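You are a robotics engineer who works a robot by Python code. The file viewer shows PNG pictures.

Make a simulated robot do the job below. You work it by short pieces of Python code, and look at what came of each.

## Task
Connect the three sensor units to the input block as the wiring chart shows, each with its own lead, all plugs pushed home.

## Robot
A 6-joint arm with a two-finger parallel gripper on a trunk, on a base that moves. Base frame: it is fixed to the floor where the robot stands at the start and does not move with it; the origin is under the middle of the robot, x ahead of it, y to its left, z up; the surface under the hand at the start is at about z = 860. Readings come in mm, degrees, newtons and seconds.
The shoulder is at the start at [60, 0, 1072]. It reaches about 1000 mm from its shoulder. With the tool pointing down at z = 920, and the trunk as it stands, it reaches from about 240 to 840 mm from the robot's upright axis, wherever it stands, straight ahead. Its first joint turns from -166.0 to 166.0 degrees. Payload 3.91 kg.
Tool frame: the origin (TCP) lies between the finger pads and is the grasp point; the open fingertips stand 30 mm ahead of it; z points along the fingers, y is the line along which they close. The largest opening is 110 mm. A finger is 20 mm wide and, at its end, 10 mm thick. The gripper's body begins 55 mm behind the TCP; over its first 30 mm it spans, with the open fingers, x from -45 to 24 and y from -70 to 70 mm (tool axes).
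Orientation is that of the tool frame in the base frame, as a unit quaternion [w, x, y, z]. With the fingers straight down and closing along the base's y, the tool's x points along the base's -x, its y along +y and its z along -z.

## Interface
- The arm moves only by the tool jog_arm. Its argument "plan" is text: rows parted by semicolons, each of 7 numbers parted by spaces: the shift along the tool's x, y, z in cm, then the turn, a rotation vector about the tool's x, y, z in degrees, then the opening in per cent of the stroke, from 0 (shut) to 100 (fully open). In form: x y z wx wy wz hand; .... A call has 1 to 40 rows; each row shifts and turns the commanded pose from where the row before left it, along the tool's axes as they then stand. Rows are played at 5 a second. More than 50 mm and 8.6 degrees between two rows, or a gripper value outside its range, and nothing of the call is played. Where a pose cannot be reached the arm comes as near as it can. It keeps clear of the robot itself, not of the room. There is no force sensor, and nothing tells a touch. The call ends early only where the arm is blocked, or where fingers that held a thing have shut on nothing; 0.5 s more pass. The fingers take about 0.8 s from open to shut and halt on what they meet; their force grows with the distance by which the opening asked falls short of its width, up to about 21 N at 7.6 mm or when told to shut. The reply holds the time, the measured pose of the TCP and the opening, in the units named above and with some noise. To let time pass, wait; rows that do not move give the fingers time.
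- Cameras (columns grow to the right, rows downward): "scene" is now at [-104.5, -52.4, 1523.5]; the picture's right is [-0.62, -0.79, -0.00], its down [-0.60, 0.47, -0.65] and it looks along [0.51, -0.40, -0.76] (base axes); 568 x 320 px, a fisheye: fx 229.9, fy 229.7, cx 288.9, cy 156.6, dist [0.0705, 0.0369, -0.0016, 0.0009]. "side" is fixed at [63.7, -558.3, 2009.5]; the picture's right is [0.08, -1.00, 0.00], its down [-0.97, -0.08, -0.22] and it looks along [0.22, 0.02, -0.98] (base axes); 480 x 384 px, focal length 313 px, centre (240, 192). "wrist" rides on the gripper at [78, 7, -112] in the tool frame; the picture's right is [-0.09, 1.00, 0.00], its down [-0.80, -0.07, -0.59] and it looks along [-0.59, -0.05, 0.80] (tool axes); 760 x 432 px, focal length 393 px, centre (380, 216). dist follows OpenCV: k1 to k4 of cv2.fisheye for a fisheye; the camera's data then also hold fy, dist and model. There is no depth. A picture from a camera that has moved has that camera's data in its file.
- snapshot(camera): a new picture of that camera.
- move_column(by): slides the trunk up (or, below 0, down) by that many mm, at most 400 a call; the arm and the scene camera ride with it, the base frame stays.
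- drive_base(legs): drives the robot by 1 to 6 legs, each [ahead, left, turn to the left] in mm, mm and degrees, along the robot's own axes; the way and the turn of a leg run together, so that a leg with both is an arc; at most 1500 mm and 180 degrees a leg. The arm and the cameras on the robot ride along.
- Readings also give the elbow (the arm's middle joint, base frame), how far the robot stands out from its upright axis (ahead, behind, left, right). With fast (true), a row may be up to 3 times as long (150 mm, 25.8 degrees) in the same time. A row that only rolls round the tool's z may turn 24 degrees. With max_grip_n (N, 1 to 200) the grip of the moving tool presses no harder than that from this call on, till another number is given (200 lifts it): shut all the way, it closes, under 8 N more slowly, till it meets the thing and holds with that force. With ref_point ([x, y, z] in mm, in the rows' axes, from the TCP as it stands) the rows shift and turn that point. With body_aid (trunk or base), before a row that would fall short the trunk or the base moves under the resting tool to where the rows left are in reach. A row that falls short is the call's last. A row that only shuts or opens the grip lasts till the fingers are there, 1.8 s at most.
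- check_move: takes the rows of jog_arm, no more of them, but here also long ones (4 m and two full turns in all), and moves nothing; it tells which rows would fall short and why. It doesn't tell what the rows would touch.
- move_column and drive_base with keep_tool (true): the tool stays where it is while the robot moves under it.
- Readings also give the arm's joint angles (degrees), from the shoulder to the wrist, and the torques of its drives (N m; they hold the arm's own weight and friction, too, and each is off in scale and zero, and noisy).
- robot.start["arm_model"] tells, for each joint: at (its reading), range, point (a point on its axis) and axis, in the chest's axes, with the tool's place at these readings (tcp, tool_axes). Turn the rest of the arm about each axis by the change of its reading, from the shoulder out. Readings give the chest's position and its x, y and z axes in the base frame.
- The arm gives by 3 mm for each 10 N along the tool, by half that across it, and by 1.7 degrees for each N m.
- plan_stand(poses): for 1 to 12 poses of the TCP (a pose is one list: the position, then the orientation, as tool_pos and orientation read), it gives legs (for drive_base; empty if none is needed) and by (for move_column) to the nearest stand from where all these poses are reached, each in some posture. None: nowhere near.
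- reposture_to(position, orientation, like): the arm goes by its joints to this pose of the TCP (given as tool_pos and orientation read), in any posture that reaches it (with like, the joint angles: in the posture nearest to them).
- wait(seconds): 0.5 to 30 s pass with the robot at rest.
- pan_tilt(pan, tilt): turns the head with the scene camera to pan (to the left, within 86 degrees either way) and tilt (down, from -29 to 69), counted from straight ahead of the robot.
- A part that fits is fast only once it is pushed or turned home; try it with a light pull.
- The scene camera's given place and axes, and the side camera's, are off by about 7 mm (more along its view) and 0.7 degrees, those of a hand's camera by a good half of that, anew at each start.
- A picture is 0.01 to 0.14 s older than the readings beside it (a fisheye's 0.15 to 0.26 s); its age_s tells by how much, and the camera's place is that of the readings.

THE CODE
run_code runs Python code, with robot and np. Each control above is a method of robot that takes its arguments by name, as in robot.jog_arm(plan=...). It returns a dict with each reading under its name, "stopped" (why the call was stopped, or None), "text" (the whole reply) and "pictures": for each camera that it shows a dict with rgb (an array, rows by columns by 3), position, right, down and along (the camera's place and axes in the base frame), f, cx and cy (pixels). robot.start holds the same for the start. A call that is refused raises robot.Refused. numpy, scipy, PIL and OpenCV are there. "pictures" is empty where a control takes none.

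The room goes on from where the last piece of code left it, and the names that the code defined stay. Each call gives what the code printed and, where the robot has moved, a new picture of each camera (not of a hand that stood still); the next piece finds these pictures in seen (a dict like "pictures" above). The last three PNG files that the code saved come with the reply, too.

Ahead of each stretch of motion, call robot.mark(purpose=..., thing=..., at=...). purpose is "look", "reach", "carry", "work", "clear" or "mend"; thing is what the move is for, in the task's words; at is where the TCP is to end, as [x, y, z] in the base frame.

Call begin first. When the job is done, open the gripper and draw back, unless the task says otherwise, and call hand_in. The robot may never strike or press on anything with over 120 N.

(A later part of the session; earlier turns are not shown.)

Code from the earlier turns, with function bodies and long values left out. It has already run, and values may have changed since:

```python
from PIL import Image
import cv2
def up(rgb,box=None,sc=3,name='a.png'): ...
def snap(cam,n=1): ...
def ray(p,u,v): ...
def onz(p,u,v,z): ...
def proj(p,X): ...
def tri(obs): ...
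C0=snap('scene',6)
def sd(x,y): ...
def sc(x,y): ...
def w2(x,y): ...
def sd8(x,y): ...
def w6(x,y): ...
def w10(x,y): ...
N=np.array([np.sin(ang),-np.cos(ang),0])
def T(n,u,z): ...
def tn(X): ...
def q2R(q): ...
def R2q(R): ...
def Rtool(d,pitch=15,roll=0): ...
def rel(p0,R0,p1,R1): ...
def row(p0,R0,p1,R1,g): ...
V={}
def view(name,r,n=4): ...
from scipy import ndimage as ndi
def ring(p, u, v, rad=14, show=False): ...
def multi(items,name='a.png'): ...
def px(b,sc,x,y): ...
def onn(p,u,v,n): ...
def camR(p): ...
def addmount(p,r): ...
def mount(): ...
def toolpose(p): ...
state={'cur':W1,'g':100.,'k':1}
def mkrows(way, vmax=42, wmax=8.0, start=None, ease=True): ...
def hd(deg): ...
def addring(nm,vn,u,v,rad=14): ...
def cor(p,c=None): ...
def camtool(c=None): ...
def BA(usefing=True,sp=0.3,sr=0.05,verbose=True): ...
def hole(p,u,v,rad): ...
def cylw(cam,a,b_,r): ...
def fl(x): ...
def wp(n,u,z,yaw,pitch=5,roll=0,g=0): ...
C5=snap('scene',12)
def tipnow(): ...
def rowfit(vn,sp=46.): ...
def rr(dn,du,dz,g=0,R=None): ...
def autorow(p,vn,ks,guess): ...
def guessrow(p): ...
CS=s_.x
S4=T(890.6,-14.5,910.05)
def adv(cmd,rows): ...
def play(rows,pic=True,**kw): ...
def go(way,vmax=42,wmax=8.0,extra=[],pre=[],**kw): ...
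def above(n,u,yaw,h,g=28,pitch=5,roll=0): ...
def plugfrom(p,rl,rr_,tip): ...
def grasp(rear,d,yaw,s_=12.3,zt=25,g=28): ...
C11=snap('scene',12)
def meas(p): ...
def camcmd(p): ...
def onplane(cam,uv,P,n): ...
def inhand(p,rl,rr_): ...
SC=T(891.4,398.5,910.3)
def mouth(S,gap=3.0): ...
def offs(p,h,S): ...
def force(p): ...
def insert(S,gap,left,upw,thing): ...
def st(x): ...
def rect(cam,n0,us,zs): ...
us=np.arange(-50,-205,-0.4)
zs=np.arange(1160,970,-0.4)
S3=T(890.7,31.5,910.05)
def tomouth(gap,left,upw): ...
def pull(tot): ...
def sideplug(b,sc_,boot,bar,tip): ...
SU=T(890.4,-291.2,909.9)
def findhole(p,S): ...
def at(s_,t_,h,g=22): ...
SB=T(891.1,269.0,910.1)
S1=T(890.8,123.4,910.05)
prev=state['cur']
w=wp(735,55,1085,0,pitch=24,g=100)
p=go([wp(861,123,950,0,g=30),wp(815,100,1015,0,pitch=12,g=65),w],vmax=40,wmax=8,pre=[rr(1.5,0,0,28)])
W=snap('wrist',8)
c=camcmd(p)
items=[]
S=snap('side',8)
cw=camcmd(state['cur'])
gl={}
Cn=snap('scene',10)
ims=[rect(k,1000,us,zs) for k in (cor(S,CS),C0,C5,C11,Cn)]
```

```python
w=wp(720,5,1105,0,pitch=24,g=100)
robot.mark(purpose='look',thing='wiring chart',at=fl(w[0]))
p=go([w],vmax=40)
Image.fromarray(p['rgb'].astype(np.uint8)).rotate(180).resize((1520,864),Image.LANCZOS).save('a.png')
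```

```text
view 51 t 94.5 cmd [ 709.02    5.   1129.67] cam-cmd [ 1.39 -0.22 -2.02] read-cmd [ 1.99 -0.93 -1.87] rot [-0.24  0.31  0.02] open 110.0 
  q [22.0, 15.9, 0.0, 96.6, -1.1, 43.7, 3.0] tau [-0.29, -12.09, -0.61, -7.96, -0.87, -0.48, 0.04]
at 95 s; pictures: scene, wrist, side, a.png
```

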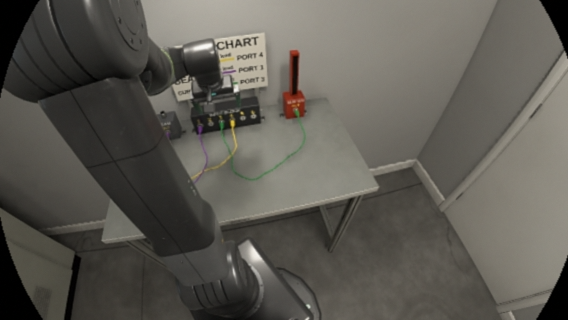

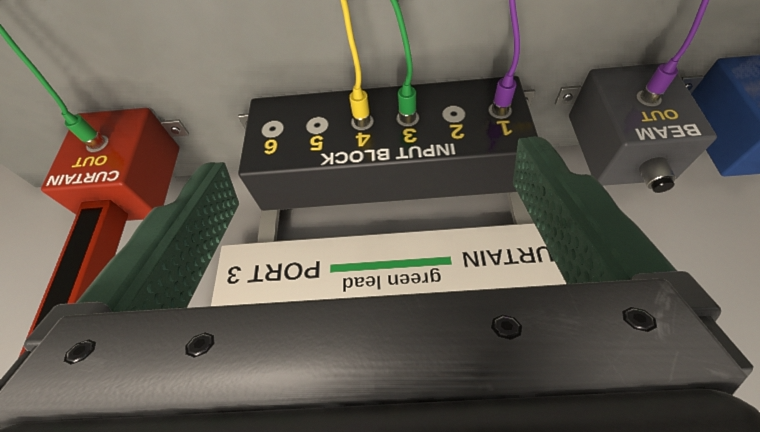

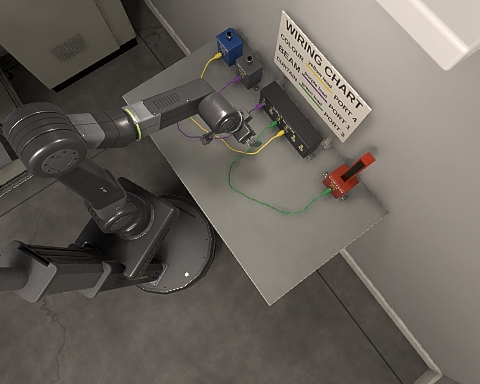

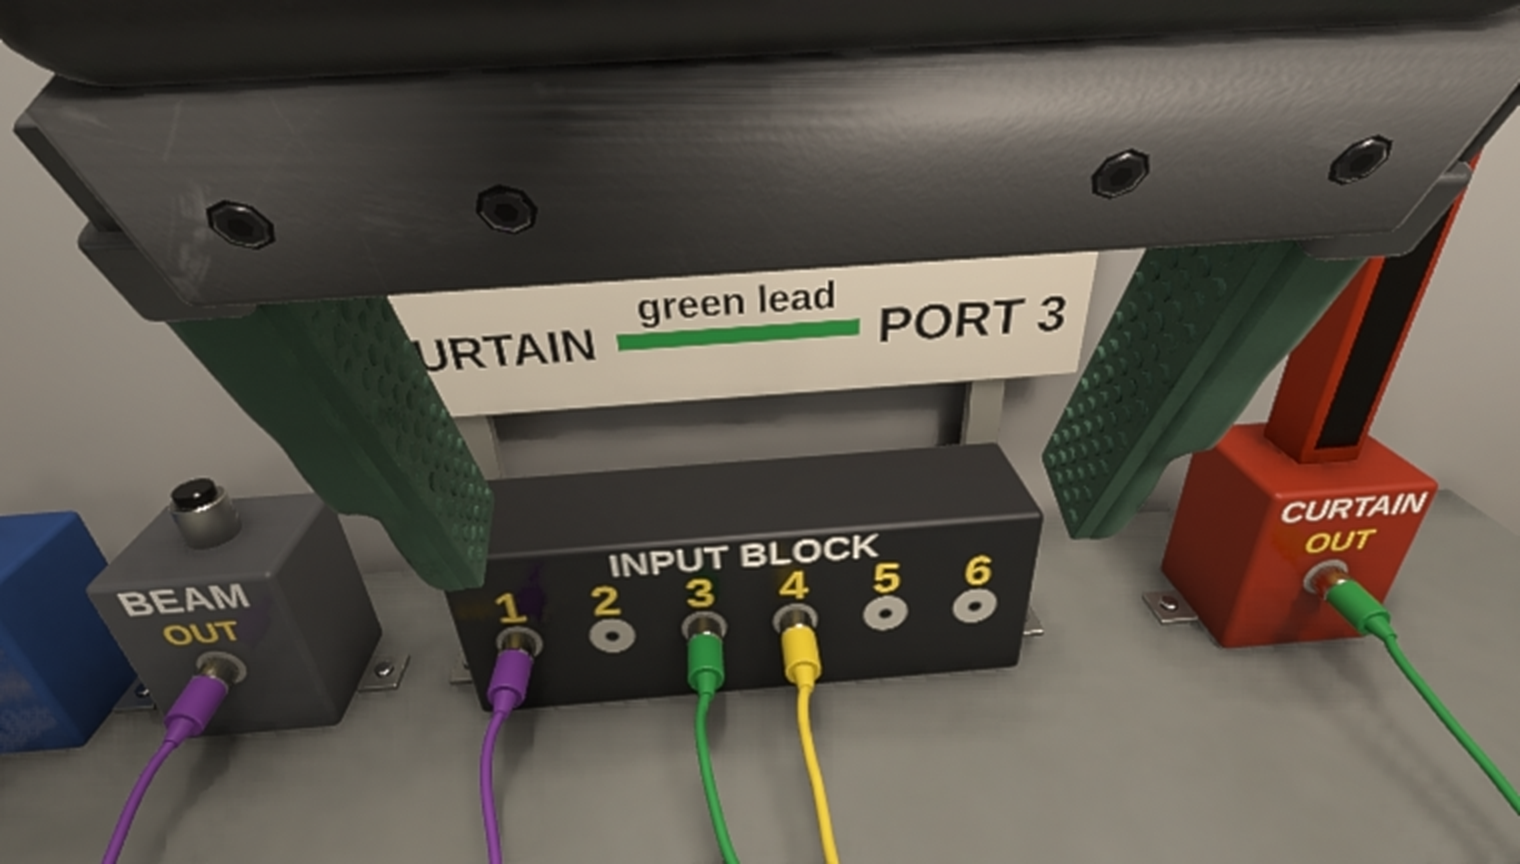

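Request:
hand_in()

```text
Handed in.
```

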